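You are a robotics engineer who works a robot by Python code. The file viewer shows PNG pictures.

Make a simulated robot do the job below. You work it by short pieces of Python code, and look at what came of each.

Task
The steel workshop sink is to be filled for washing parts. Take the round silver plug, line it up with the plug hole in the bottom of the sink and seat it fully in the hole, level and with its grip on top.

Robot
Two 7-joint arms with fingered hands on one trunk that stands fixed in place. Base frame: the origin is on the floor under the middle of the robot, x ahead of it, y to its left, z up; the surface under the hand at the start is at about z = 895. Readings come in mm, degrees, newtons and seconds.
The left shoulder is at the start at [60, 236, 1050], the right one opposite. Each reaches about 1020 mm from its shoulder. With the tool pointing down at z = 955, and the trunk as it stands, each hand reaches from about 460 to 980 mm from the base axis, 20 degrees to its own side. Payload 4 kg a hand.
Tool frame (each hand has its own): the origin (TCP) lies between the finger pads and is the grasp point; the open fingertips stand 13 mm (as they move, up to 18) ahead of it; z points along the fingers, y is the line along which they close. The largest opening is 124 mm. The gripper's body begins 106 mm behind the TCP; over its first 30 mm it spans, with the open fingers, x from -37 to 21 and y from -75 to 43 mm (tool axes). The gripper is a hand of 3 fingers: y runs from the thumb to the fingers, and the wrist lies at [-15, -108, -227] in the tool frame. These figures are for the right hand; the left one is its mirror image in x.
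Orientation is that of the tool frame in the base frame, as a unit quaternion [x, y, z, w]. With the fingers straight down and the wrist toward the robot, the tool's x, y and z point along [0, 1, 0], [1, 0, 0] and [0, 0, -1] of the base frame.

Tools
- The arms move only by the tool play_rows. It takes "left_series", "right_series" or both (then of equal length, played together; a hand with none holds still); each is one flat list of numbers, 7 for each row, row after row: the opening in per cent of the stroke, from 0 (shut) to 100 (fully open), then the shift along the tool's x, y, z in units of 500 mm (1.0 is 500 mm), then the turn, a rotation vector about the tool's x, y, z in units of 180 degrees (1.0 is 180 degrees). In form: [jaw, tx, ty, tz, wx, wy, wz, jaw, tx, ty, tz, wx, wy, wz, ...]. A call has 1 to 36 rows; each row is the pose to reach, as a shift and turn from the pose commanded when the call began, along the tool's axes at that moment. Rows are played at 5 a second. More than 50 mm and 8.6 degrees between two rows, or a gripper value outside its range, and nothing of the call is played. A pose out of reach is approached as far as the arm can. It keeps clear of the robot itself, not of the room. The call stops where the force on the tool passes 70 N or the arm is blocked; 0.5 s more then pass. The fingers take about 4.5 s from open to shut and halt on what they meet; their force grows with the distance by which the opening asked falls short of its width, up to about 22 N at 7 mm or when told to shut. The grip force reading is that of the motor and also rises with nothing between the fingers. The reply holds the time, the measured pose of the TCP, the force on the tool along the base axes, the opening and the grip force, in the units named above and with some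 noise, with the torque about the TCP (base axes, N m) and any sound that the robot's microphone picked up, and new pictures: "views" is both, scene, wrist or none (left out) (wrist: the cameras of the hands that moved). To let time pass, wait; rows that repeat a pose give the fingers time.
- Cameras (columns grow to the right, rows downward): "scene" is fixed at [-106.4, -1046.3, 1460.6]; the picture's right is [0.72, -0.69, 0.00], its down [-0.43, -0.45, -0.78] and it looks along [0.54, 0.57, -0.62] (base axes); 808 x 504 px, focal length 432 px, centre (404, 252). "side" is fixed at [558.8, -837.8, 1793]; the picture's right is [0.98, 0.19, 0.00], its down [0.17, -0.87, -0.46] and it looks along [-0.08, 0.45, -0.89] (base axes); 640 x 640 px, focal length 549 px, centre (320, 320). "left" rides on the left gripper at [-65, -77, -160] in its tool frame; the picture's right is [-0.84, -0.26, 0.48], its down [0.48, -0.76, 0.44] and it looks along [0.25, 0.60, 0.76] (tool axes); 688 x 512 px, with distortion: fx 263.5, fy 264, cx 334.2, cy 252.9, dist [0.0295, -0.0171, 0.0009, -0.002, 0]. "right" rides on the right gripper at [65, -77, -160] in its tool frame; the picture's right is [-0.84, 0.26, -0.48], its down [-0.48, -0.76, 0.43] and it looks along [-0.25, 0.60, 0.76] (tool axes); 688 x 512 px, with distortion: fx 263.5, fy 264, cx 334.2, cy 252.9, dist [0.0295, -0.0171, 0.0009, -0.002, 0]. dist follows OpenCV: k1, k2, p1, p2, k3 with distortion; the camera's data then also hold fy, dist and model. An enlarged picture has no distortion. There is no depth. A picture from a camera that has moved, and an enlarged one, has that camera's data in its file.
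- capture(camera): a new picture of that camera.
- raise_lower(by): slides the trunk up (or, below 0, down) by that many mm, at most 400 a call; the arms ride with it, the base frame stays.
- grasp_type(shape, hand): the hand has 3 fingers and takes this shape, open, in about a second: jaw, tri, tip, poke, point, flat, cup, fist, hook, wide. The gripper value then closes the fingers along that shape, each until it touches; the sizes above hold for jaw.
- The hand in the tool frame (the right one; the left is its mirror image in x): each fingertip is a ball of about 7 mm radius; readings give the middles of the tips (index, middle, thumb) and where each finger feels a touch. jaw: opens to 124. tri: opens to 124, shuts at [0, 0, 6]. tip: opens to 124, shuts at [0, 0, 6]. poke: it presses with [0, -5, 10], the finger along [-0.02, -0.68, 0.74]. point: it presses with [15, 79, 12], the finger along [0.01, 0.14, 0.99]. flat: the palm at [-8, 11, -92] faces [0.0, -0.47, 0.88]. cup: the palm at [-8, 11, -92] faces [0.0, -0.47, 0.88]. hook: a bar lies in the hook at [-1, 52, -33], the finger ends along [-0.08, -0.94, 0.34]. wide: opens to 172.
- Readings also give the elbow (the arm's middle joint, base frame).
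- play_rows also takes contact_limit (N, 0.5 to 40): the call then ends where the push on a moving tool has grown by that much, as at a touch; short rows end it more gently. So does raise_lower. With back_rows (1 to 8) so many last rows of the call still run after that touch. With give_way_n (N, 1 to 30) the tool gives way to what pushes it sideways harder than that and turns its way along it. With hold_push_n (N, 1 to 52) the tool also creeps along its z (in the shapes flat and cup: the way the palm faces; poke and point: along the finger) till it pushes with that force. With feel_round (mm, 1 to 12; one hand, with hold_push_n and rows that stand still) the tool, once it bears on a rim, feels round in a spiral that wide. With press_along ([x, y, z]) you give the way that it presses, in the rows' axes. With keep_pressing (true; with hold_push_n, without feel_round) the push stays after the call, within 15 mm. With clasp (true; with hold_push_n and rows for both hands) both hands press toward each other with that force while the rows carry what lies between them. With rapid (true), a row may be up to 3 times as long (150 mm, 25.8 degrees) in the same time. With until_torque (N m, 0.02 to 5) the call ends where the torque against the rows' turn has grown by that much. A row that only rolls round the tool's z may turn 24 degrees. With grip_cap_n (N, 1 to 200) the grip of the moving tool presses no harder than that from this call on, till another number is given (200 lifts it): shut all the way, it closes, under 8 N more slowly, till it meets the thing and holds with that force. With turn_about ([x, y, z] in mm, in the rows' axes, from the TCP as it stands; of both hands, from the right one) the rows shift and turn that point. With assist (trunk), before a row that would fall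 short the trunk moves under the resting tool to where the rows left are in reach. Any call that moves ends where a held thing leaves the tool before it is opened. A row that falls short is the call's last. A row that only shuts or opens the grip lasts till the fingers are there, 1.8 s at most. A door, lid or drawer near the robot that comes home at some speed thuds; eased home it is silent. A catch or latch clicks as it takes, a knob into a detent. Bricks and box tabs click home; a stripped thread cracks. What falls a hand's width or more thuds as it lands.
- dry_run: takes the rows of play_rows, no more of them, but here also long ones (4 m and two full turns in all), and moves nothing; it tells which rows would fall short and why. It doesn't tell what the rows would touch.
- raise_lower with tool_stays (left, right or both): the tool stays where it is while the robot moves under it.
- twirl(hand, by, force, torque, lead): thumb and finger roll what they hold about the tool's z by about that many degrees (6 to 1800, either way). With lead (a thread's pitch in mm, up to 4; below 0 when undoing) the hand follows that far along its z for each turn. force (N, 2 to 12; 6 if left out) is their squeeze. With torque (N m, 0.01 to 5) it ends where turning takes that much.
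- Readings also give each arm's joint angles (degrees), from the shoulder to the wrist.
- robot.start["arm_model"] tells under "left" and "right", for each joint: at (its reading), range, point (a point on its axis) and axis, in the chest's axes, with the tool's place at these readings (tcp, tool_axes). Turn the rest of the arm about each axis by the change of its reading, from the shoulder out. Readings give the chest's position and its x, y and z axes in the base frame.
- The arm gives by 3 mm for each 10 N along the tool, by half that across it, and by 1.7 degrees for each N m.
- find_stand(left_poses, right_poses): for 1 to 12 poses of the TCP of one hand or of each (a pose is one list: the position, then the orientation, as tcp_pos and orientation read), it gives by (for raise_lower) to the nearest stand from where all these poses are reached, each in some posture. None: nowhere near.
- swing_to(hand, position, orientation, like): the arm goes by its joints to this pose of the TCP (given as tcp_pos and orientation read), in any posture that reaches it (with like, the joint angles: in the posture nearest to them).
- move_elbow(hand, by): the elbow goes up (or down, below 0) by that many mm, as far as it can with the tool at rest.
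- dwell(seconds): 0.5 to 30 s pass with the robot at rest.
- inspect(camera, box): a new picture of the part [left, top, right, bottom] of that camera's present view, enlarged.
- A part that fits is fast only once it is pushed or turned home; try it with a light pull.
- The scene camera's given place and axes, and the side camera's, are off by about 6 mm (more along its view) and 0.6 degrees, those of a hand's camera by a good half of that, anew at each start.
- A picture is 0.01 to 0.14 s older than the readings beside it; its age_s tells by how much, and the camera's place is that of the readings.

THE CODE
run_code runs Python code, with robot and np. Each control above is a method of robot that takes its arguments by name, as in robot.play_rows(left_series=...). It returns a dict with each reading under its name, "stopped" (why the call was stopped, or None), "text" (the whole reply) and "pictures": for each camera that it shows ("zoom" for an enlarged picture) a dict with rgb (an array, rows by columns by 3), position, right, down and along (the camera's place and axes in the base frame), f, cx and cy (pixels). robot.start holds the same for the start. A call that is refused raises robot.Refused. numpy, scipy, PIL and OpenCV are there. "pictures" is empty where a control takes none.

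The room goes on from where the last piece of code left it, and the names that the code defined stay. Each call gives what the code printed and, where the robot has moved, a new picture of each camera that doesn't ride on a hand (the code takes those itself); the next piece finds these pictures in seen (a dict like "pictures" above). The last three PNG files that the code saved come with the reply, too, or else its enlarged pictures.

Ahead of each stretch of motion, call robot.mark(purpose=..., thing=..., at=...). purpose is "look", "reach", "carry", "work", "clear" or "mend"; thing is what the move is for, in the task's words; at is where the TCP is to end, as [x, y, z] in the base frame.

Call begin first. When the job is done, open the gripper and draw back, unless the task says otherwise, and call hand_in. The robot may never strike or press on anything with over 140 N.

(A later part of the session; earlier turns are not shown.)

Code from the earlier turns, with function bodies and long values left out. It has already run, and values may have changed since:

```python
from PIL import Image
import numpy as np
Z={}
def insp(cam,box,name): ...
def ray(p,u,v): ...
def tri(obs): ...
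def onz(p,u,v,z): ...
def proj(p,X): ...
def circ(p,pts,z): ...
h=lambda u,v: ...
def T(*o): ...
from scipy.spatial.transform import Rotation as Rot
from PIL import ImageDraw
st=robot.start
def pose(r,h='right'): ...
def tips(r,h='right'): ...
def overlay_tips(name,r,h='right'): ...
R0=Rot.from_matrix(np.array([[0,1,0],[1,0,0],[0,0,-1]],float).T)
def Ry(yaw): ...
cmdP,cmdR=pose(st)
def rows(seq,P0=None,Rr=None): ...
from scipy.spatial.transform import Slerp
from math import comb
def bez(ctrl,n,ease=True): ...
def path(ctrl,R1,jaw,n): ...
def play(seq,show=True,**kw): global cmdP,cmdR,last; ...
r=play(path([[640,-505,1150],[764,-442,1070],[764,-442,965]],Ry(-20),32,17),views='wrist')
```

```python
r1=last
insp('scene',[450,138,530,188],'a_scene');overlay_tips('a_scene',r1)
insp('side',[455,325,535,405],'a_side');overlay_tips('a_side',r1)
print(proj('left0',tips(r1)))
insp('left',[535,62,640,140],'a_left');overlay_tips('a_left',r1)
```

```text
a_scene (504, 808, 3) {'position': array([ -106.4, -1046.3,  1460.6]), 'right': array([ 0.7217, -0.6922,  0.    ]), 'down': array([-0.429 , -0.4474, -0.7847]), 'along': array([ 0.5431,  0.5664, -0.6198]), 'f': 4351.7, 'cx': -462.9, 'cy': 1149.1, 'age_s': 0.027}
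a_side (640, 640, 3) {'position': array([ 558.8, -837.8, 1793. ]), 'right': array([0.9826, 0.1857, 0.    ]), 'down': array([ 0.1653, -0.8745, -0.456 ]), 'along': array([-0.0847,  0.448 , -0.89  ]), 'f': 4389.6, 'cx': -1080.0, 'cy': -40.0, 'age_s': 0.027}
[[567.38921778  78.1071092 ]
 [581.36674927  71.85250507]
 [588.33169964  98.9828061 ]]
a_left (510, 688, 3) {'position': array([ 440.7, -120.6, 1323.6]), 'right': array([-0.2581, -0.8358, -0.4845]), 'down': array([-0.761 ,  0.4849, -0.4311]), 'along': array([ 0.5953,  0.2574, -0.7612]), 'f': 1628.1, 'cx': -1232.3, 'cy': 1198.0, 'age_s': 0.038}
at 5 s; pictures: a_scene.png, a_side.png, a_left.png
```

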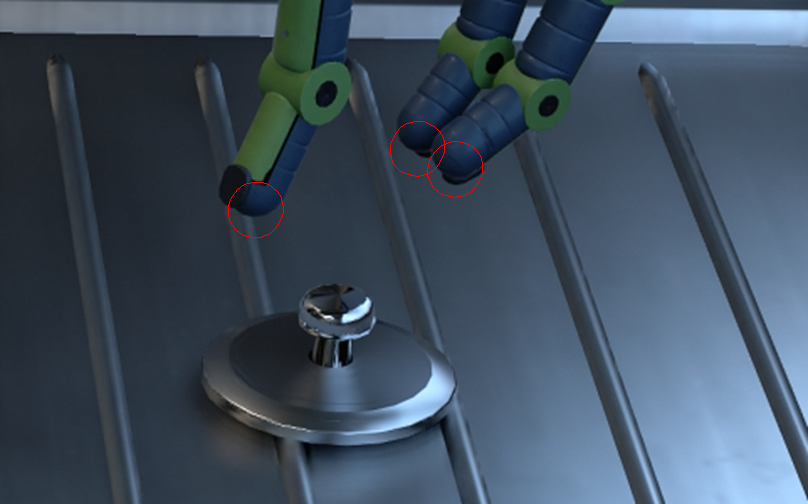

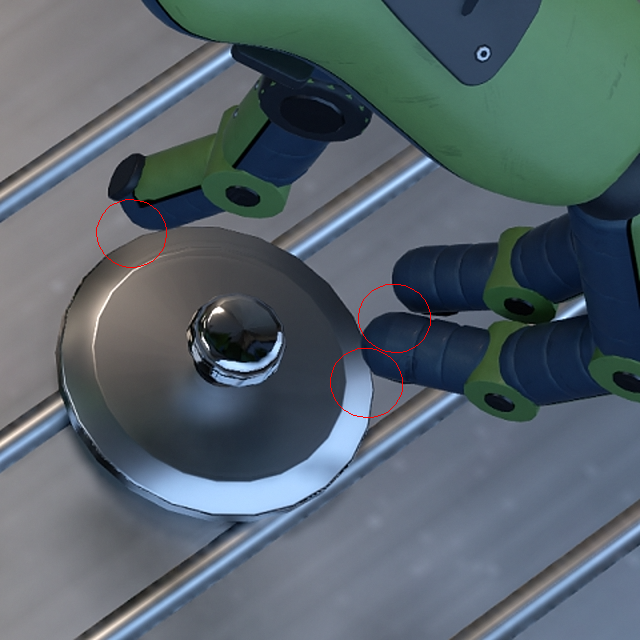

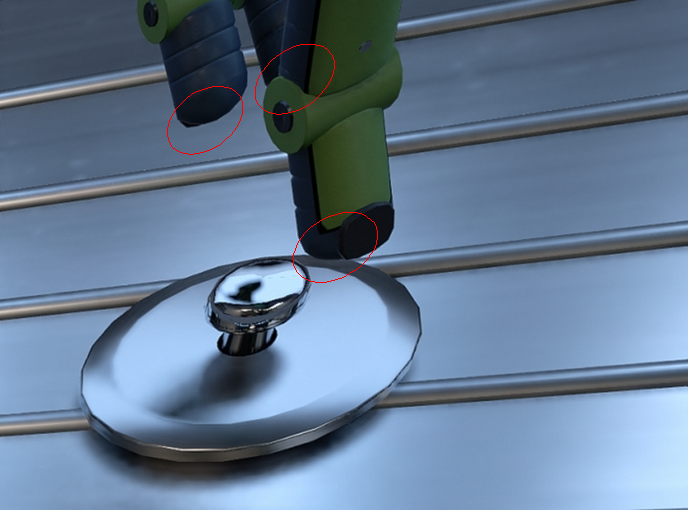

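```python
insp('right',[225,255,395,381],'a_right');overlay_tips('a_right',r1)
```

```text
a_right (510, 688, 3) {'position': array([ 711.9, -352.3, 1126.3]), 'right': array([-0.0481, -0.8732,  0.485 ]), 'down': array([-0.8799, -0.1927, -0.4342]), 'along': array([ 0.4726, -0.4476, -0.7591]), 'f': 1071.3, 'cx': 440.8, 'cy': -7.3, 'age_s': 0.033}
at 5 s; pictures: a_right.png
```

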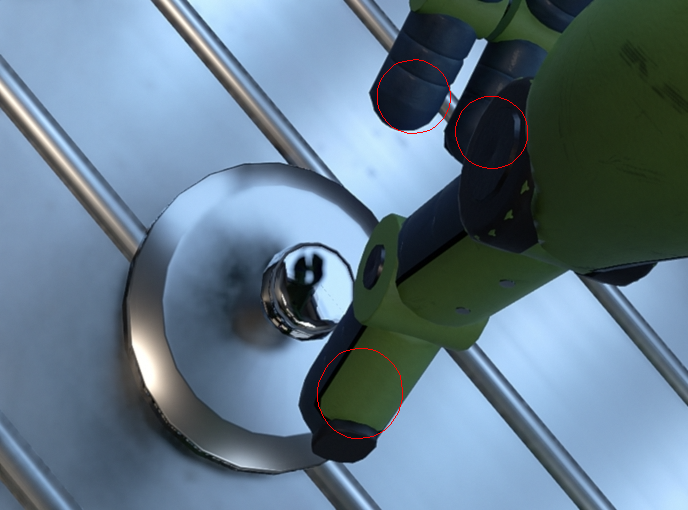

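```python
off={'a_scene':(4,-16),'a_side':(25,-38),'a_left':(3,-20),'a_right':(-10,3)}
def tc(obs): return tri([(n,u-off[n][0],v-off[n][1]) for n,u,v in obs])
print('knob top',tc([('a_scene',338,299),('a_side',240,331),('a_left',262,283),('a_right',313,283)]))
print('stem base',tc([('a_scene',331,356),('a_left',247,341),('a_side',219,364),('a_right',278,311)]))
print('hand cam two views',tri([('a_right',313,283),('plug_right',371,199)]))
print(tips(r1))
```

```text
knob top (array([ 765.1, -442.6,  920.3]), [array([ 0.2, -0.6, -0.4]), array([-0.2,  0.7,  0.3]), array([ 0.6,  0.7, -0.1]), array([-0.5, -0.8,  0.2])])
stem base (array([ 764.5, -442.6,  902.8]), [array([-0.3, -0.5, -1.1]), array([0.3, 0.3, 0. ]), array([-0.9,  1.4,  0.4]), array([ 0.9, -1.2,  0.7])])
hand cam two views (array([ 766.2, -441.8,  915.5]), [array([ 0.2, -0.2,  0.1]), array([-0.2,  0.2, -0.1])])
[[ 791.43836915 -443.24986818  959.76703265]
 [ 785.91640655 -459.32706788  961.30702581]
 [ 738.04179183 -432.70475175  956.70990171]]
at 5 s; pictures: none, as the robot has not moved
```

```python
G=np.array([764.8,-442.3,921.2])
robot.mark(purpose='reach',thing='round silver plug',at=list(G))
seq=path([G],Ry(-20),32,6)+[(0,G,Ry(-20))]
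r=play(seq);r2=r
insp('scene',[450,145,530,195],'b_scene')
insp('left',[535,62,640,140],'b_left')
insp('right',[245,255,415,381],'b_right')
```

```text
time: 8.1
right_tcp_pos: [764.6, -441.1, 922.7]
right_orientation: [0.819, 0.573, 0.0, 0.001]
right_wrist_force: [0.3, -0.5, 0.5]
right_wrist_torque: [-0.02, 0.0, -0.02]
right_opening: 15.9
right_grasp_force: 17.6
right_shape: jaw
right_fingertips: [[8.4, 13.8, 4.8], [-10.7, 16.8, 5.4], [-1.0, -14.8, 8.4]]
right_touch: [[5.9, 11.4, 5.5], [-7.8, 13.3, 4.8], [0.0, -5.9, 0.6]]
right_joint angles: [5.7, 36.3, -10.8, 82.5, -37.7, 22.7, 31.5]
right_elbow: [324.2, -370.1, 1321.7]
right joints allow a turn about the tool's z of: [100.0, -100.0]
trunk travel left (down, up): [-413.0, 177.0]
chest position: [1.0, -0.8, 1050.8]
chest axes: [[1.0, 0.0, -0.002], [0.0, 1.0, 0.0009], [0.002, -0.0009, 1.0]]
b_scene (504, 808, 3) {'position': array([ -106.4, -1046.3,  1460.6]), 'right': array([ 0.7217, -0.6922,  0.    ]), 'down': array([-0.429 , -0.4474, -0.7847]), 'along': array([ 0.5431,  0.5664, -0.6198]), 'f': 4351.7, 'cx': -462.9, 'cy': 1078.6, 'age_s': 0.047}
b_left (510, 688, 3) {'position': array([ 440.7, -120.5, 1323.6]), 'right': array([-0.2581, -0.8359, -0.4844]), 'down': array([-0.7609,  0.4849, -0.4312]), 'along': array([ 0.5953,  0.2573, -0.7612]), 'f': 1628.1, 'cx': -1232.3, 'cy': 1198.0, 'age_s': 0.024}
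b_right (510, 688, 3) {'position': array([ 713.1, -353.1, 1083. ]), 'right': array([-0.048 , -0.8737,  0.4841]), 'down': array([-0.8789, -0.1933, -0.4361]), 'along': array([ 0.4745, -0.4464, -0.7586]), 'f': 1070.1, 'cx': 360.2, 'cy': -7.1, 'age_s': 0.053}
at 8 s; pictures: scene, side, b_scene.png, b_left.png, b_right.png
```

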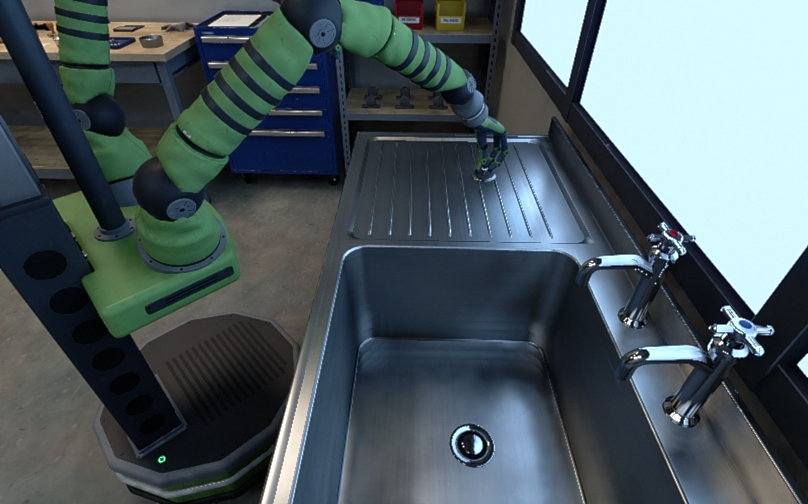

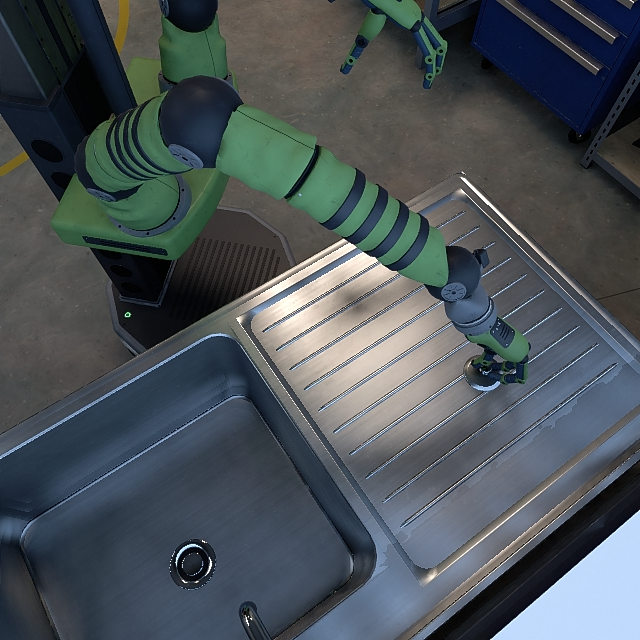

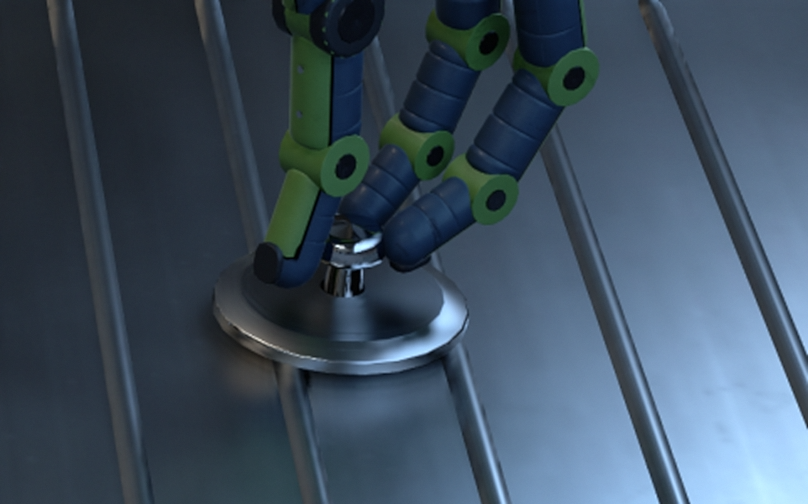

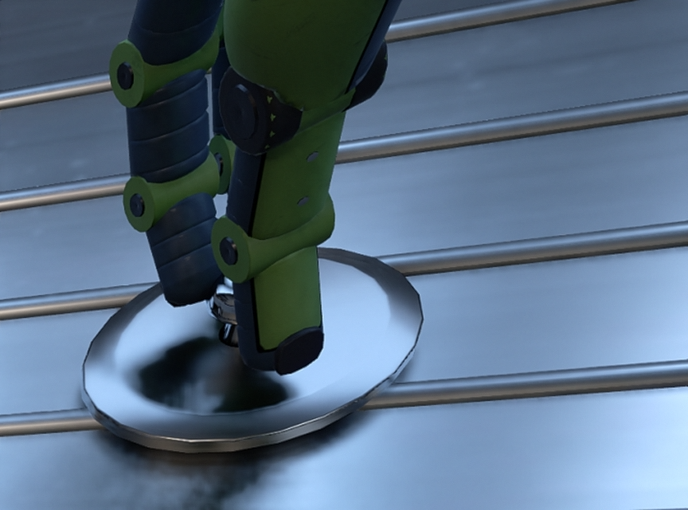

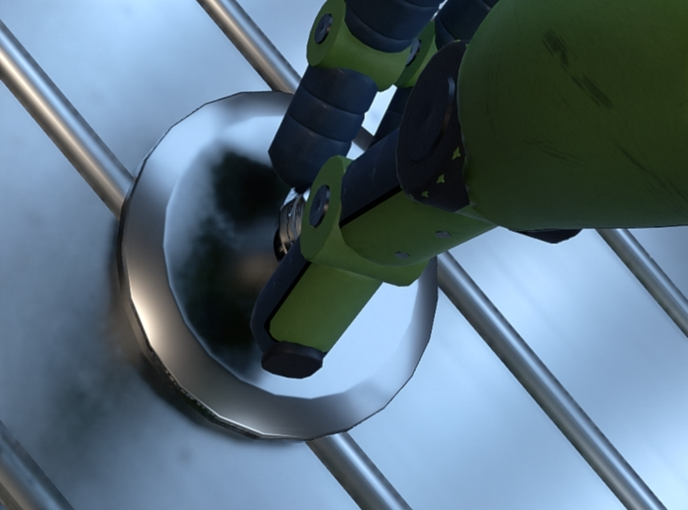

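```python
ab=lambda P:np.array([(P[0]+P[1])*.7071,(P[0]-P[1])*.7071,P[2]])
H=np.array([298,-822,690.])
seq=path([[764.8,-442.3,1080],[400,-680,1040],[298,-822,1020],H],Ry(-58),0,28)
for j,P,R in seq: print(P.round(),ab(P).round())
print(np.linalg.norm(np.diff([s[1] for s in seq],axis=0),axis=1).max())
print(robot.dry_run(right_series=rows(seq))['text'])
```

```text
[ 765. -442.  924.] [228. 854. 924.]
[ 764. -443.  934.] [227. 853. 934.]
[ 760. -445.  948.] [223. 852. 948.]
[ 752. -451.  965.] [213. 850. 965.]
[ 737. -461.  982.] [195. 847. 982.]
[ 716. -475.  997.] [171. 842. 997.]
[ 691. -492. 1008.] [ 141.  837. 1008.]
[ 663. -513. 1017.] [ 106.  831. 1017.]
[ 632. -535. 1023.] [  68.  825. 1023.]
[ 599. -559. 1026.] [  28.  819. 1026.]
[ 565. -585. 1027.] [ -15.  813. 1027.]
[ 529. -612. 1024.] [ -59.  807. 1024.]
[ 494. -640. 1018.] [-103.  802. 1018.]
[ 459. -669. 1009.] [-148.  798. 1009.]
[ 426. -697.  996.] [-192.  794.  996.]
[ 395. -724.  977.] [-233.  791.  977.]
[ 367. -750.  953.] [-270.  790.  953.]
[ 345. -772.  924.] [-302.  789.  924.]
[ 327. -789.  891.] [-327.  789.  891.]
[ 315. -802.  857.] [-344.  790.  857.]
[ 308. -810.  823.] [-356.  790.  823.]
[ 303. -816.  791.] [-363.  791.  791.]
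[ 300. -819.  762.] [-367.  791.  762.]
[ 299. -821.  737.] [-369.  792.  737.]
[ 298. -822.  717.] [-370.  792.  717.]
[ 298. -822.  702.] [-370.  792.  702.]
[ 298. -822.  693.] [-371.  792.  693.]
[ 298. -822.  690.] [-371.  792.  690.]
45.81819783762293
every row is in reach
right fingertips at the last pose, as now bent (base frame): [[311.0, -828.0, 686.0], [297.0, -840.0, 686.0], [288.0, -809.0, 683.0]]
at 8 s; pictures: scene, side
```

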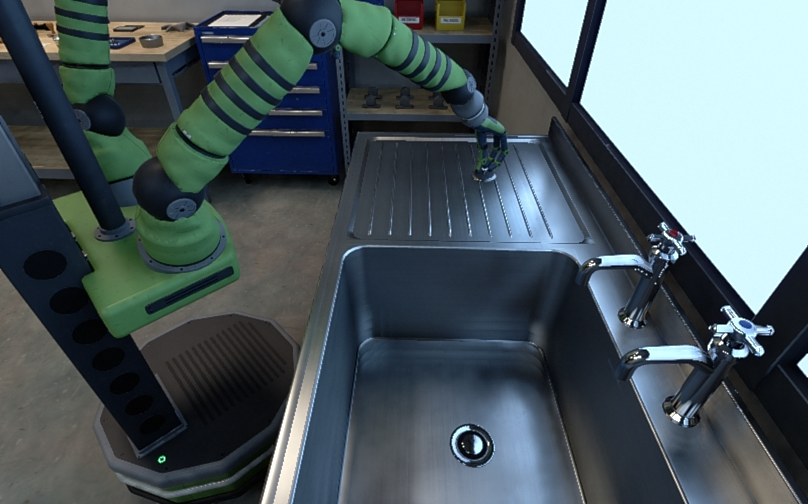

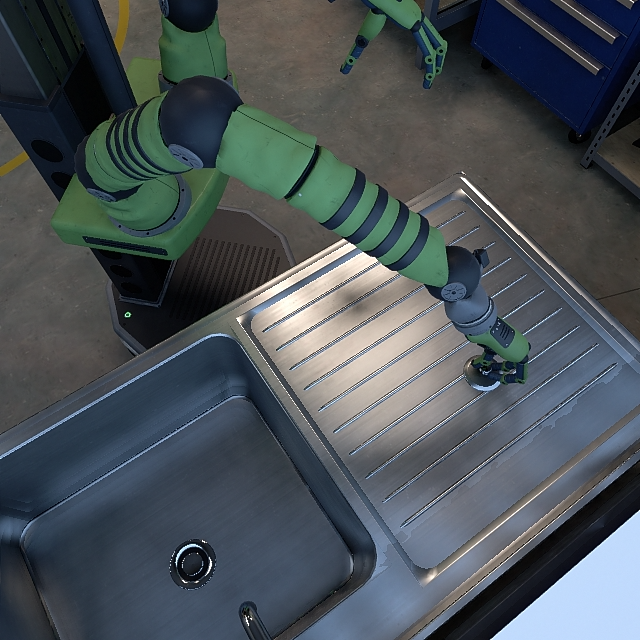

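```python
robot.mark(purpose='carry',thing='round silver plug',at=list(H))
r=play(seq,views='wrist');r3=r
Z['right3']=r['pictures']['right']
insp('scene',[416,385,544,475],'c_scene')
insp('side',[130,510,230,610],'c_side')
insp('right',[225,265,395,391],'c_right')
```

```text
time: 14.1
right_tcp_pos: [295.4, -819.7, 690.4]
right_orientation: [0.961, 0.277, 0.002, 0.0]
right_wrist_force: [-0.7, -0.1, -0.2]
right_wrist_torque: [0.02, 0.01, 0.0]
right_opening: 14.4
right_grasp_force: 21.5
right_shape: jaw
right_fingertips: [[8.8, 14.2, 5.1], [-10.7, 16.8, 5.4], [-1.7, -12.7, 8.0]]
right_touch: [[6.2, 11.2, 4.9], [-7.2, 13.7, 4.0], [0.0, -5.4, 0.1]]
right_joint angles: [98.7, 41.1, 35.8, 102.7, 35.8, -17.2, -67.9]
right_elbow: [36.0, -596.4, 1213.9]
right joints allow a turn about the tool's z of: [350.0, -180.0]
trunk travel left (down, up): [-413.0, 177.0]
chest position: [1.3, -2.0, 1049.9]
chest axes: [[1.0, 0.0, -0.0009], [0.0, 1.0, 0.0019], [0.0009, -0.0019, 1.0]]
c_scene (504, 808, 3) {'position': array([ -106.4, -1046.3,  1460.6]), 'right': array([ 0.7217, -0.6922,  0.    ]), 'down': array([-0.429 , -0.4474, -0.7847]), 'along': array([ 0.5431,  0.5664, -0.6198]), 'f': 2417.6, 'cx': -21.6, 'cy': -744.8, 'age_s': 0.049}
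c_side (640, 640, 3) {'position': array([ 558.8, -837.8, 1793. ]), 'right': array([0.9826, 0.1857, 0.    ]), 'down': array([ 0.1653, -0.8745, -0.456 ]), 'along': array([-0.0847,  0.448 , -0.89  ]), 'f': 3511.7, 'cx': 1216.0, 'cy': -1216.0, 'age_s': 0.049}
c_right (510, 688, 3) {'position': array([ 308. , -719. ,  850.7]), 'right': array([-0.5739, -0.665 ,  0.478 ]), 'down': array([-0.812 ,  0.3861, -0.4376]), 'along': array([ 0.1065, -0.6393, -0.7616]), 'f': 1071.3, 'cx': 440.8, 'cy': -47.5, 'age_s': 0.054}
at 14 s; pictures: scene, side, c_scene.png, c_side.png, c_right.png
```

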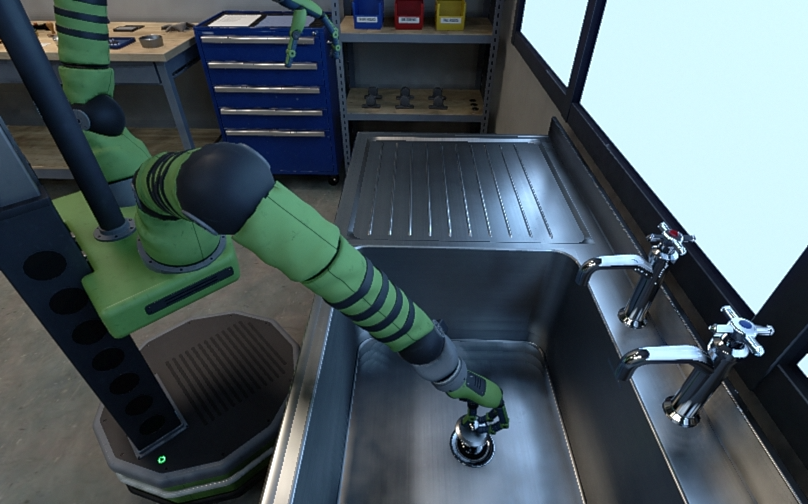

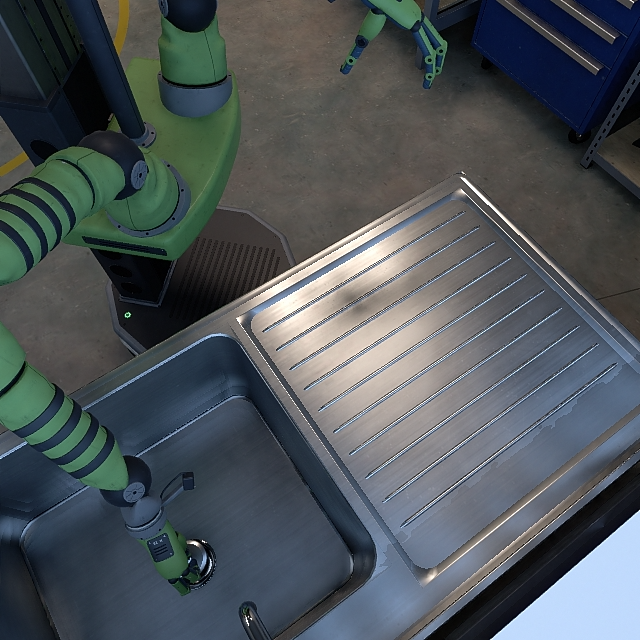

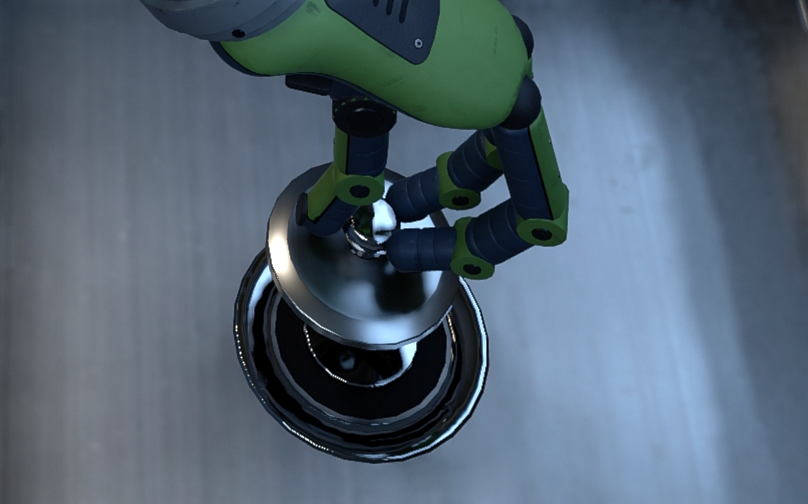

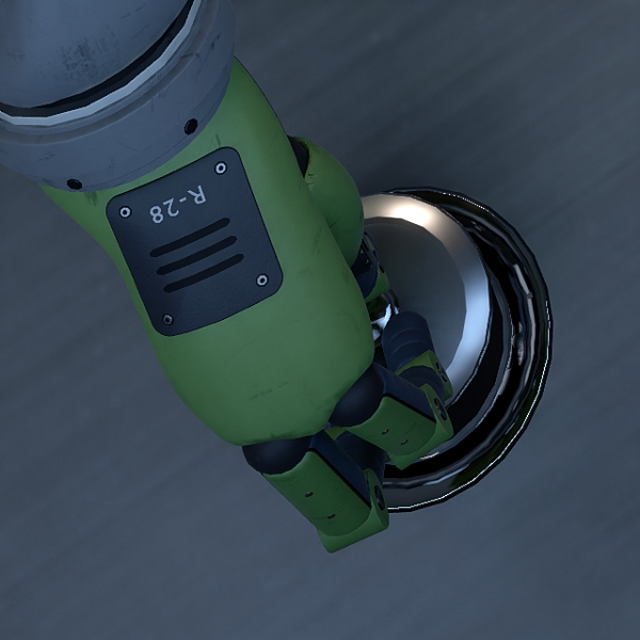

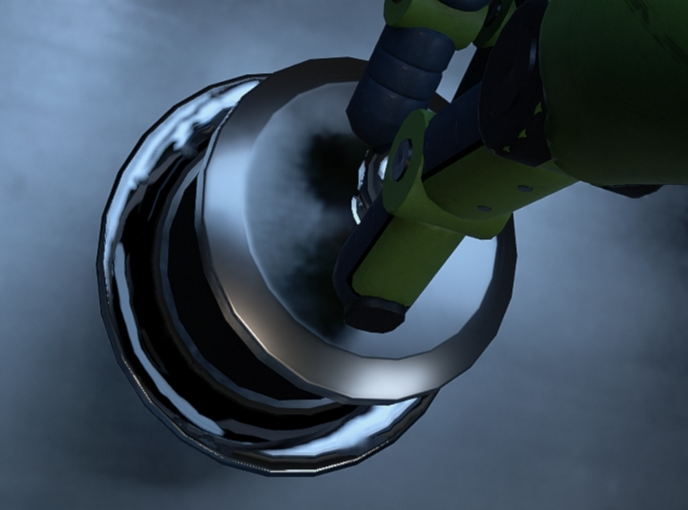

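```python
def crop(name,box,s,out,curves=[],gam=0.7):
    a=(255*(Z[name]['rgb']/255.)**gam).astype(np.uint8)
    im=Image.fromarray(a).crop(box);im=im.resize((im.width*s,im.height*s),Image.BICUBIC);d=ImageDraw.Draw(im)
    for q,c in curves:
        for x,y in q:
            X=(x-box[0])*s;Y=(y-box[1])*s;d.ellipse([X-1.2,Y-1.2,X+1.2,Y+1.2],fill=c)
    im.save(out)
crop('c_right',(80,40,540,490),2,'v1.png')
crop('c_scene',(220,150,520,470),3,'v2.png')
crop('c_side',(330,170,570,520),3,'v3.png')
```

```text
at 14 s; pictures: v1.png, v2.png, v3.png
```

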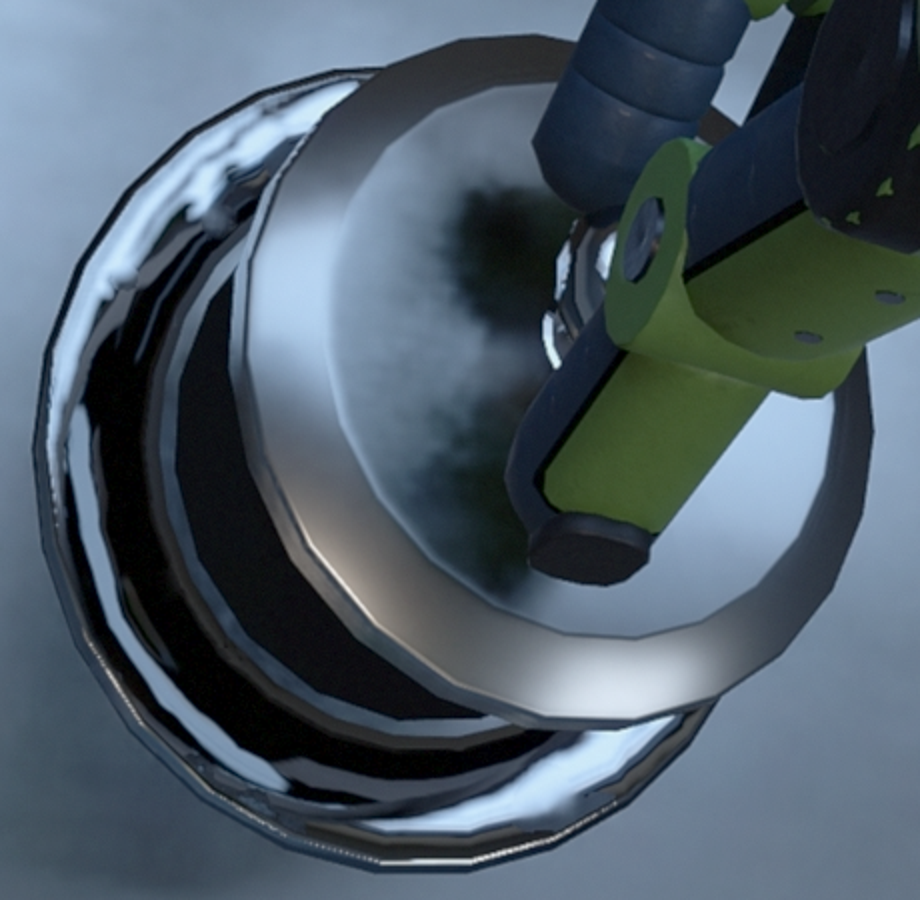

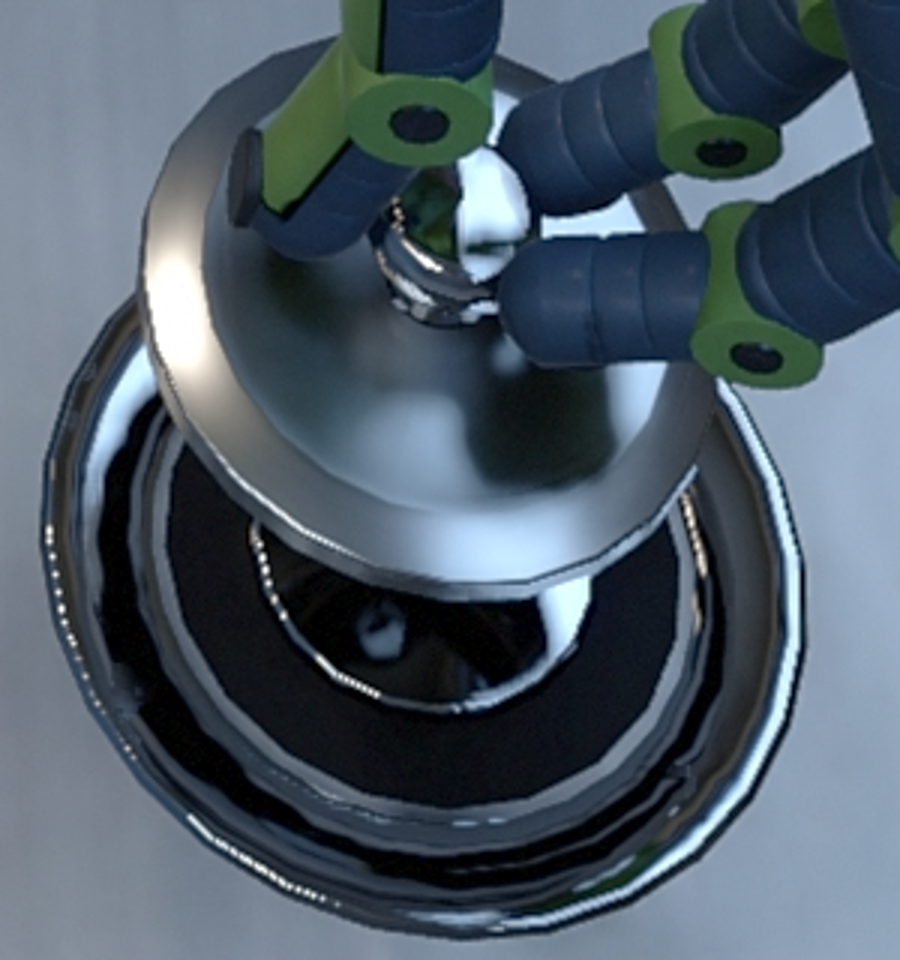

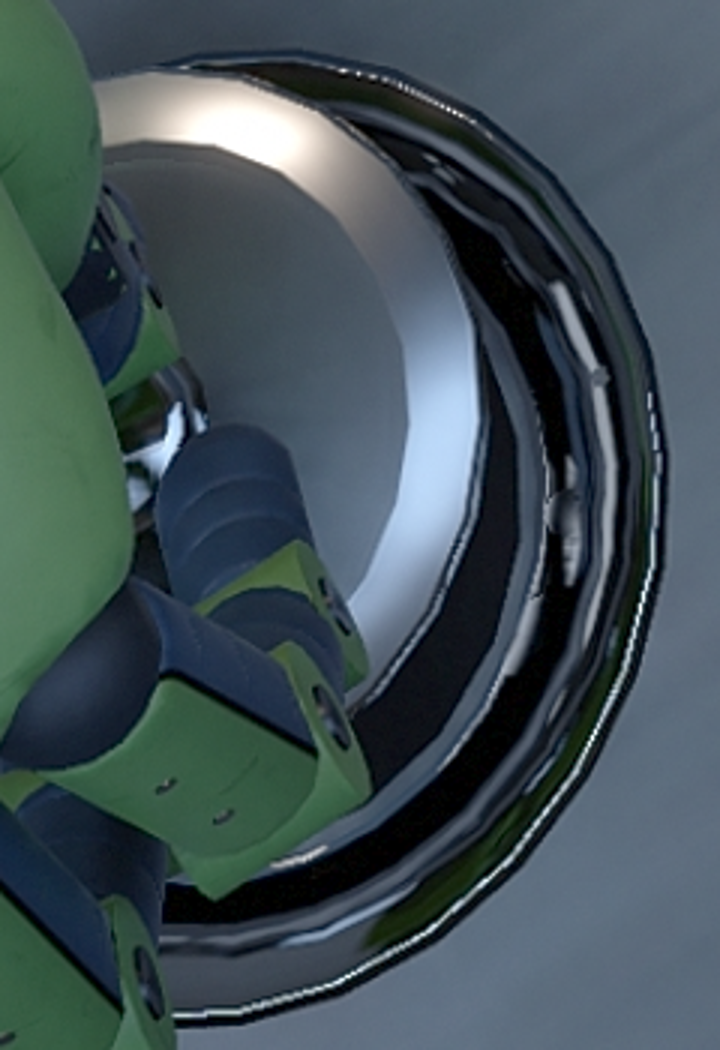

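```python
from scipy.optimize import least_squares
def cv(pts,o,s): return [(o[0]+u/s,o[1]+v/s) for u,v in pts]
A=lambda p:cv(p,(80,40),2);B=lambda p:cv(p,(220,150),3);C=lambda p:cv(p,(330,170),3)
obs={
'po':{'c_right':A([(390,66),(457,38),(535,35),(864,348),(874,430),(862,515),(831,592),(782,655),(718,697),(640,720),(555,718),(465,687),(380,630),(308,547),(263,452),(245,355),(250,262),(280,180),(328,113)]),
 'c_scene':B([(330,38),(220,90),(172,145),(147,210),(143,285),(160,365),(200,440),(262,505),(340,555),(420,580),(500,585),(580,565),(645,525),(695,462),(672,190),(550,80)]),
 'c_side':C([(100,80),(165,68),(250,78),(330,112),(397,172),(445,250),(472,335),(478,420),(466,510),(435,595),(385,670)])},
'pi':{'c_right':A([(552,83),(495,87),(437,108),(385,150),(347,207),(330,275),(332,360),(352,440),(392,518),(450,580),(520,622),(595,636),(650,634),(710,613),(760,580),(798,530),(825,465),(833,400)]),
 'c_scene':B([(210,205),(203,265),(215,335),(245,395),(295,448),(360,490),(430,508),(500,507),(565,490),(615,455),(652,405)]),
 'c_side':C([(105,150),(150,142),(215,146),(280,170),(335,215),(378,275),(402,345),(409,420),(398,495),(372,565)])},
'fo':{'c_right':A([(335,69),(262,90),(190,130),(128,188),(78,262),(45,350),(33,445),(43,545),(76,645),(132,733),(204,802),(290,850),(380,872),(470,872),(555,850),(630,810),(690,748)]),
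 'c_scene':B([(108,318),(65,385),(43,462),(40,550),(57,640),(95,730),(155,810),(235,878),(325,920),(415,938),(500,938),(590,920),(680,875),(750,810),(792,730),(806,640),(801,560),(775,470),(735,395)]),
 'c_side':C([(200,54),(300,49),(385,65),(470,105),(550,170),(612,255),(653,350),(671,460),(666,570),(640,680),(590,780),(520,868),(440,940),(345,995),(250,1020),(180,1027)]),
 'hole_side':[(139,350),(200,192),(350,122),(480,195),(516,300),(450,465),(310,528),(190,480)],
 'hole_scene':[(215,245),(235,155),(300,92),(385,71),(470,88),(550,148),(599,270),(575,370),(510,425),(430,442),(330,417),(250,345)]},
'fb':{'c_right':A([(215,300),(182,380),(175,465),(195,555),(245,635),(315,693),(400,719),(480,717)]),
 'c_scene':B([(172,480),(168,550),(185,630),(230,700),(295,760),(375,795),(455,807),(535,792),(605,755),(652,695),(675,620)]),
 'c_side':C([(490,360),(515,440),(518,540),(495,640),(445,730),(380,790)]),
 'hole_side':[(200,340),(240,232),(340,185),(430,232),(453,310),(410,420),(320,461),(230,420)]}}
def circres(p,pts,c,n,R,dp=np.zeros(3)):
    out=[]
    for u,v in pts:
        o,d=ray(Z[p],u,v);o=o+dp;X=o+d*((c-o)@n)/(d@n);out.append(np.linalg.norm(X-c)-R)
    return out
def res(x,cams=('right','scene','side')):
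    c=x[:3];n=np.r_[x[3:5],1];n/=np.linalg.norm(n);Ro,Ri,dh=x[5:8];hc=x[8:11];Rf,Rb,dz=x[11:14]
    dp={'right':np.zeros(3),'scene':x[14:17],'side':x[17:20]};up=np.array([0,0,1.]);o=[]
    for k,(cc,nn,R) in {'po':(c,n,Ro),'pi':(c+dh*n,n,Ri),'fo':(hc,up,Rf),'fb':(hc+dz*up,up,Rb)}.items():
        for p,pts in obs[k].items():
            cam=p.split('_')[1]
            if cam in cams:o+=list(np.array(circres(p,pts,cc,nn,R,dp[cam]))/0.25)
    return np.r_[o,x[14:20]/8,(Ro-34.1)/0.3]
x0=np.r_[296,-820,668,0,0,34,27,2.5,298,-822,618,45.5,31,0,np.zeros(6)]
s=least_squares(res,x0);x=s.x;sd=np.sqrt(np.diag(np.linalg.inv(s.jac.T@s.jac)))
np.set_printoptions(suppress=True,precision=3)
print(x,sd,np.std(s.fun))
n=np.r_[x[3:5],1];n/=np.linalg.norm(n);P3,R3=pose(r3)
print('tilt',np.degrees(np.arccos(n[2])),'n tool',R3.inv().apply(n),'c tool',R3.inv().apply(x[:3]-P3))
s2=least_squares(lambda y:res(y,('right',)),x);print(s2.x[:14])
```

```text
[ 296.484 -822.935  663.897    0.03    -0.052   33.619   26.969    2.833
  295.8   -828.564  614.262   45.884   30.768    0.534   -2.867   -6.067
   -2.242   -6.18    -7.875   -2.623] [0.078 0.56  1.016 0.004 0.005 0.177 0.149 0.179 0.085 0.579 1.277 0.239
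 0.169 0.27  2.171 1.732 3.206 1.269 0.666 4.931] 1.013089936093058
tilt 3.4174269064441596 n tool [ 0.001  0.061 -0.998] c tool [-0.906  3.287 26.504]
[ 296.44  -823.953  662.067    0.038   -0.066   34.065   27.363    2.582
  308.    -719.     850.7      0.       0.       0.   ]
at 14 s; pictures: none, as the robot has not moved
```

```python
pp=dict(Z['c_scene']);pp['position']=pp['position']+x[14:17]
print('knob top predicted',proj(pp,x[:3]+20.3*n),'if level',proj(pp,x[:3]+[0,0,20.3]))
nn=np.array([0.032,-0.055,1]);nn/=np.linalg.norm(nn)
ax=np.cross(nn,[0,0,1]);dR=Rot.from_rotvec(ax/np.linalg.norm(ax)*np.arccos(nn[2]))
ctool=R3.inv().apply(x[:3]-P3);hole=x[8:11].copy();xc=x.copy()
R4=dR*R3;P4=hole+[0,0,19]-R4.apply(ctool);print(P4)
cmdP,cmdR=P3,R3
robot.mark(purpose='carry',thing='round silver plug',at=list(P4))
r=play(path([[P4[0],P4[1],P4[2]+18],P4],R4,0,6),contact_limit=6);r4=r
insp('scene',[416,390,544,480],'d_scene')
insp('side',[130,510,230,610],'d_side')
insp('right',[225,265,395,391],'d_right')
crop('d_right',(110,20,570,470),2,'v1.png')
crop('d_scene',(220,130,520,450),3,'v2.png')
crop('d_side',(330,170,570,520),3,'v3.png')
```

```text
knob top predicted [372.196 219.48 ] if level [368.699 218.496]
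[ 293.873 -823.88   659.499]
time: 16.0
right_tcp_pos: [294.1, -822.5, 661.1]
right_orientation: [0.961, 0.274, 0.007, 0.029]
right_wrist_force: [-0.6, 0.6, -1.0]
right_wrist_torque: [-0.03, 0.0, -0.04]
right_opening: 16.2
right_grasp_force: 22.1
right_shape: jaw
right_fingertips: [[8.8, 14.2, 5.1], [-9.9, 15.9, 3.5], [-0.2, -13.7, 8.3]]
right_touch: [[7.5, 11.3, 5.5], [-6.9, 13.6, 3.6], [1.5, -5.5, 1.5]]
right_joint angles: [103.6, 48.1, 42.1, 102.4, 26.8, -23.6, -66.0]
right_elbow: [11.1, -612.6, 1173.0]
right joints allow a turn about the tool's z of: [350.0, -190.0]
trunk travel left (down, up): [-413.0, 177.0]
chest position: [0.8, -0.9, 1049.4]
chest axes: [[1.0, 0.0, -0.0008], [0.0, 1.0, 0.0019], [0.0008, -0.0019, 1.0]]
d_scene (504, 808, 3) {'position': array([ -106.4, -1046.3,  1460.6]), 'right': array([ 0.722, -0.692,  0.   ]), 'down': array([-0.429, -0.447, -0.785]), 'along': array([ 0.543,  0.566, -0.62 ]), 'f': 2417.6, 'cx': -21.6, 'cy': -772.8, 'age_s': 0.031}
d_side (640, 640, 3) {'position': array([ 558.8, -837.8, 1793. ]), 'right': array([0.983, 0.186, 0.   ]), 'down': array([ 0.165, -0.875, -0.456]), 'along': array([-0.085,  0.448, -0.89 ]), 'f': 3511.7, 'cx': 1216.0, 'cy': -1216.0, 'age_s': 0.031}
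d_right (510, 688, 3) {'position': array([ 302.1, -717.1,  815.9]), 'right': array([-0.591, -0.636,  0.497]), 'down': array([-0.798,  0.367, -0.478]), 'along': array([ 0.122, -0.679, -0.724]), 'f': 1071.3, 'cx': 440.8, 'cy': -47.5, 'age_s': 0.036}
at 16 s; pictures: scene, side, v1.png, v2.png, v3.png
```

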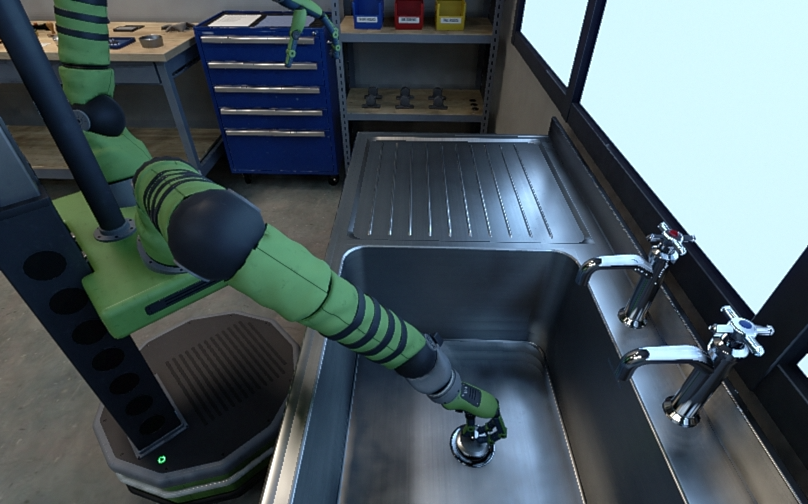

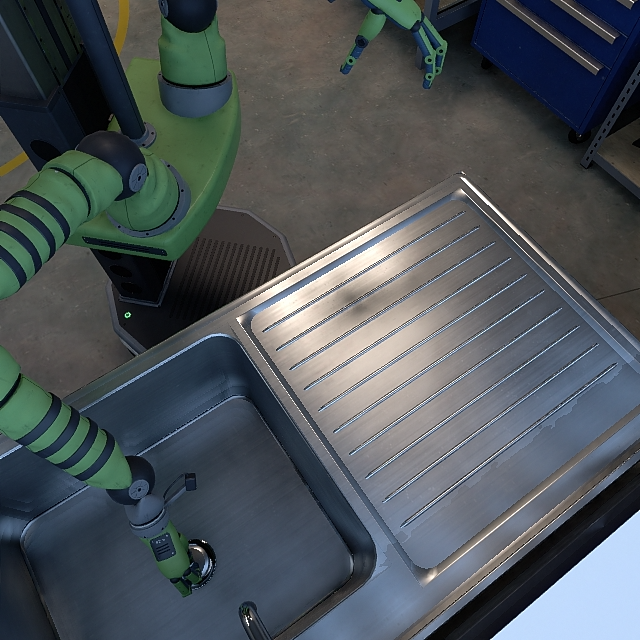

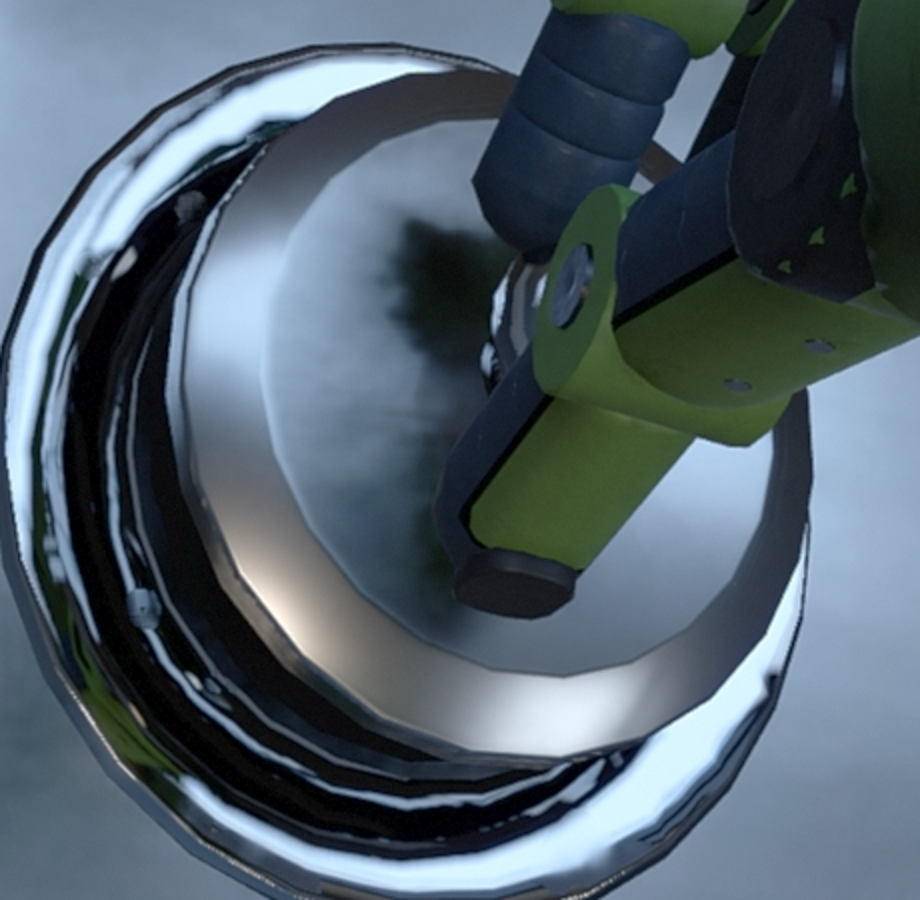

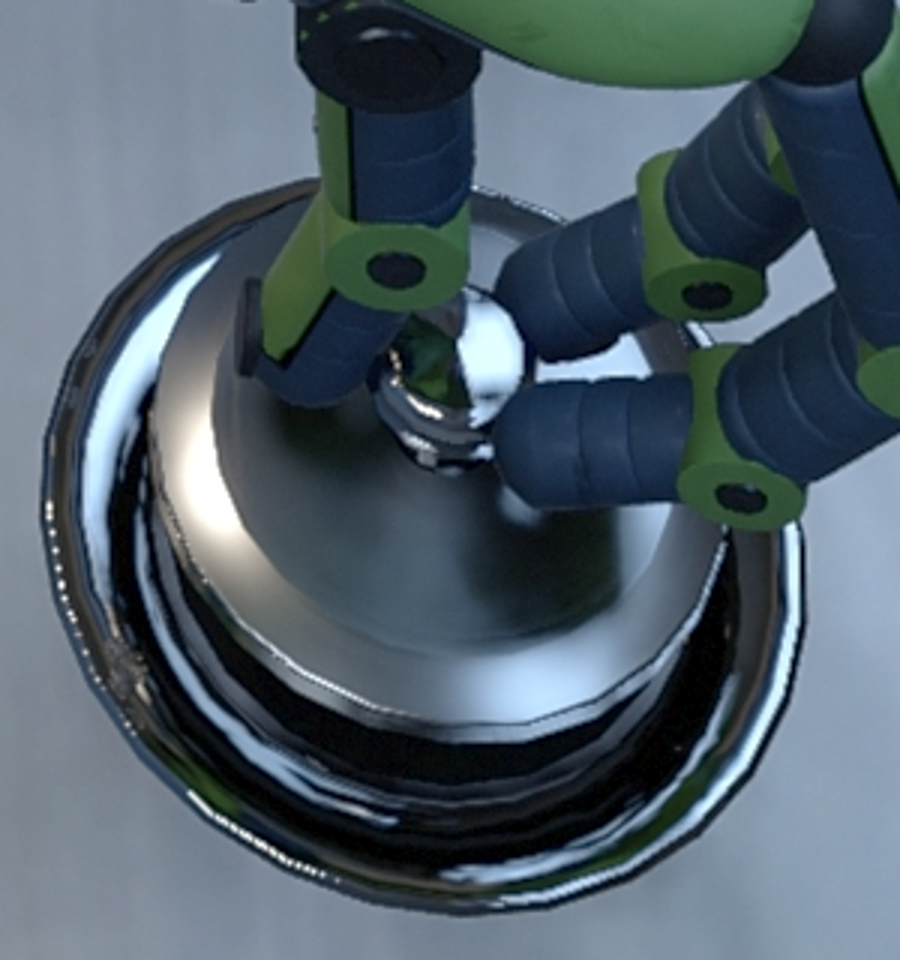

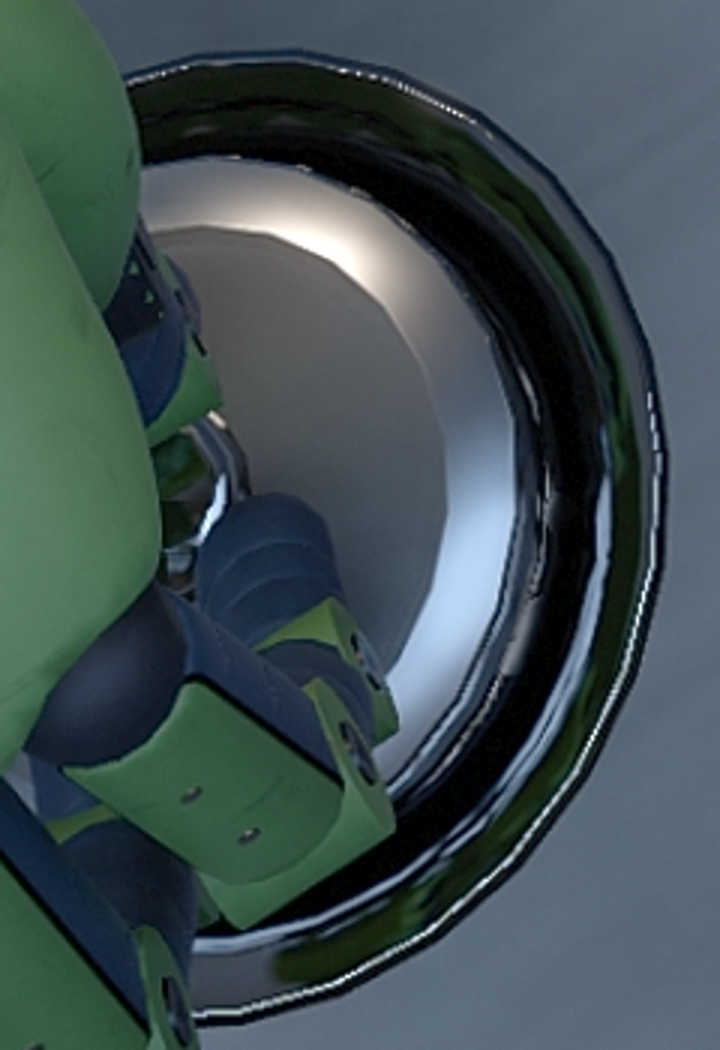

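```python
obs_c=obs
A=lambda p:cv(p,(110,20),2);B=lambda p:cv(p,(220,130),3)
obs={
'po':{'d_right':A([(335,98),(400,74),(480,70),(804,390),(813,470),(803,555),(770,632),(720,695),(655,736),(575,757),(490,752),(400,722),(315,665),(245,582),(200,485),(183,388),(190,295),(220,213),(270,145)]),
 'd_scene':B([(222,250),(180,310),(157,385),(157,460),(185,550),(235,622),(300,680),(380,714),(460,727),(540,718),(615,690),(680,635),(720,560)]),
 'd_side':C([(145,168),(220,157),(300,168),(380,203),(440,260),(488,340),(512,425),(515,510),(502,595),(468,680),(420,750)])},
'pi':{'d_right':A([(490,120),(438,121),(378,142),(325,185),(287,242),(268,315),(270,400),(292,480),(332,557),(390,618),(460,658),(530,674),(590,672),(650,652),(700,617),(738,568),(765,503),(773,440)]),
 'd_scene':B([(217,365),(213,420),(228,485),(262,550),(315,605),(380,638),(450,652),(520,645),(585,620),(635,580),(668,520)]),
 'd_side':C([(155,233),(205,226),(265,232),(325,258),(382,303),(422,365),(444,435),(448,510),(436,582),(408,650)])},
'fo':{'d_right':A([(470,57),(395,42),(315,44),(232,65),(155,108),(88,170),(35,250),(3,345),(5,570),(45,680),(110,785),(200,865),(655,860),(728,790),(778,705),(804,615)]),
 **{k:v for k,v in obs_c['fo'].items() if 'right' not in k}},
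'fb':{k:v for k,v in obs_c['fb'].items() if 'right' not in k}}
x0=xc.copy();x0[:5]=[296,-828,634,0,0]
s=least_squares(res,x0);x=s.x;sd=np.sqrt(np.diag(np.linalg.inv(s.jac.T@s.jac)))
print(x,sd,np.std(s.fun));print('hole-plug',x[8:11]-x[:3],'tilt',np.degrees(x[3:5]))
xd=x.copy()
```

```text
[ 295.059 -830.437  634.992    0.005    0.004   33.639   26.98     3.086
  294.773 -830.463  615.633   45.788   30.727    0.825   -2.879   -7.427
   -2.971   -7.62    -9.733   -2.646] [0.06  0.596 0.957 0.005 0.005 0.173 0.145 0.186 0.074 0.592 1.049 0.233
 0.167 0.283 2.097 1.713 3.313 1.264 0.675 4.993] 1.040180481356974
hole-plug [ -0.286  -0.026 -19.359] tilt [0.283 0.255]
at 16 s; pictures: none, as the robot has not moved
```

```python
P4m,R4m=pose(r4);cmdP,cmdR=P4m,R4m
dn=[float(v) for v in R4m.inv().apply([0,0,-1])]
robot.mark(purpose='work',thing='round silver plug',at=[294,-822.5,643])
r=play([(0,cmdP,cmdR)]*10,hold_push_n=10,press_along=dn,keep_pressing=True);r5=r
def look(t):
    insp('scene',[416,390,544,480],t+'_scene')
    insp('side',[130,510,230,610],t+'_side')
    insp('right',[225,255,405,388],t+'_right')
    crop(t+'_right',(110,20,570,480),2,'v1.png')
    crop(t+'_scene',(220,130,520,450),3,'v2.png')
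    crop(t+'_side',(330,170,570,520),3,'v3.png')
look('e')
```

```text
time: 18.2
right_tcp_pos: [294.1, -824.3, 643.7]
right_orientation: [0.961, 0.275, 0.008, 0.031]
right_wrist_force: [-2.5, 1.7, 8.5]
right_mean force: [-0.93, 1.14, 4.92]
right_still pressing with: 10
right_wrist_torque: [0.02, -0.02, -0.01]
right_opening: 16.1
right_grasp_force: 21.7
right_shape: jaw
right_fingertips: [[8.8, 14.2, 5.1], [-7.6, 17.3, 4.1], [-0.7, -13.6, 8.0]]
right_touch: [[6.2, 11.4, 5.2], [-6.4, 12.9, 4.6], [1.6, -6.2, 0.1]]
right_joint angles: [103.5, 50.5, 42.0, 101.3, 24.6, -24.5, -65.4]
right_elbow: [11.6, -618.4, 1155.2]
right joints allow a turn about the tool's z of: [350.0, -180.0]
trunk travel left (down, up): [-413.0, 177.0]
chest position: [0.3, -1.6, 1049.9]
chest axes: [[1.0, -0.0001, -0.0005], [0.0001, 1.0, 0.0011], [0.0005, -0.0011, 1.0]]
e_scene (504, 808, 3) {'position': array([ -106.4, -1046.3,  1460.6]), 'right': array([ 0.722, -0.692,  0.   ]), 'down': array([-0.429, -0.447, -0.785]), 'along': array([ 0.543,  0.566, -0.62 ]), 'f': 2417.6, 'cx': -21.6, 'cy': -772.8, 'age_s': 0.038}
e_side (640, 640, 3) {'position': array([ 558.8, -837.8, 1793. ]), 'right': array([0.983, 0.186, 0.   ]), 'down': array([ 0.165, -0.875, -0.456]), 'along': array([-0.085,  0.448, -0.89 ]), 'f': 3511.7, 'cx': 1216.0, 'cy': -1216.0, 'age_s': 0.038}
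e_right (510, 688, 3) {'position': array([ 302.5, -717. ,  797.8]), 'right': array([-0.592, -0.634,  0.498]), 'down': array([-0.797,  0.365, -0.481]), 'along': array([ 0.123, -0.681, -0.721]), 'f': 1011.5, 'cx': 416.2, 'cy': -5.8, 'age_s': 0.043}
at 18 s; pictures: scene, side, v1.png, v2.png, v3.png
```

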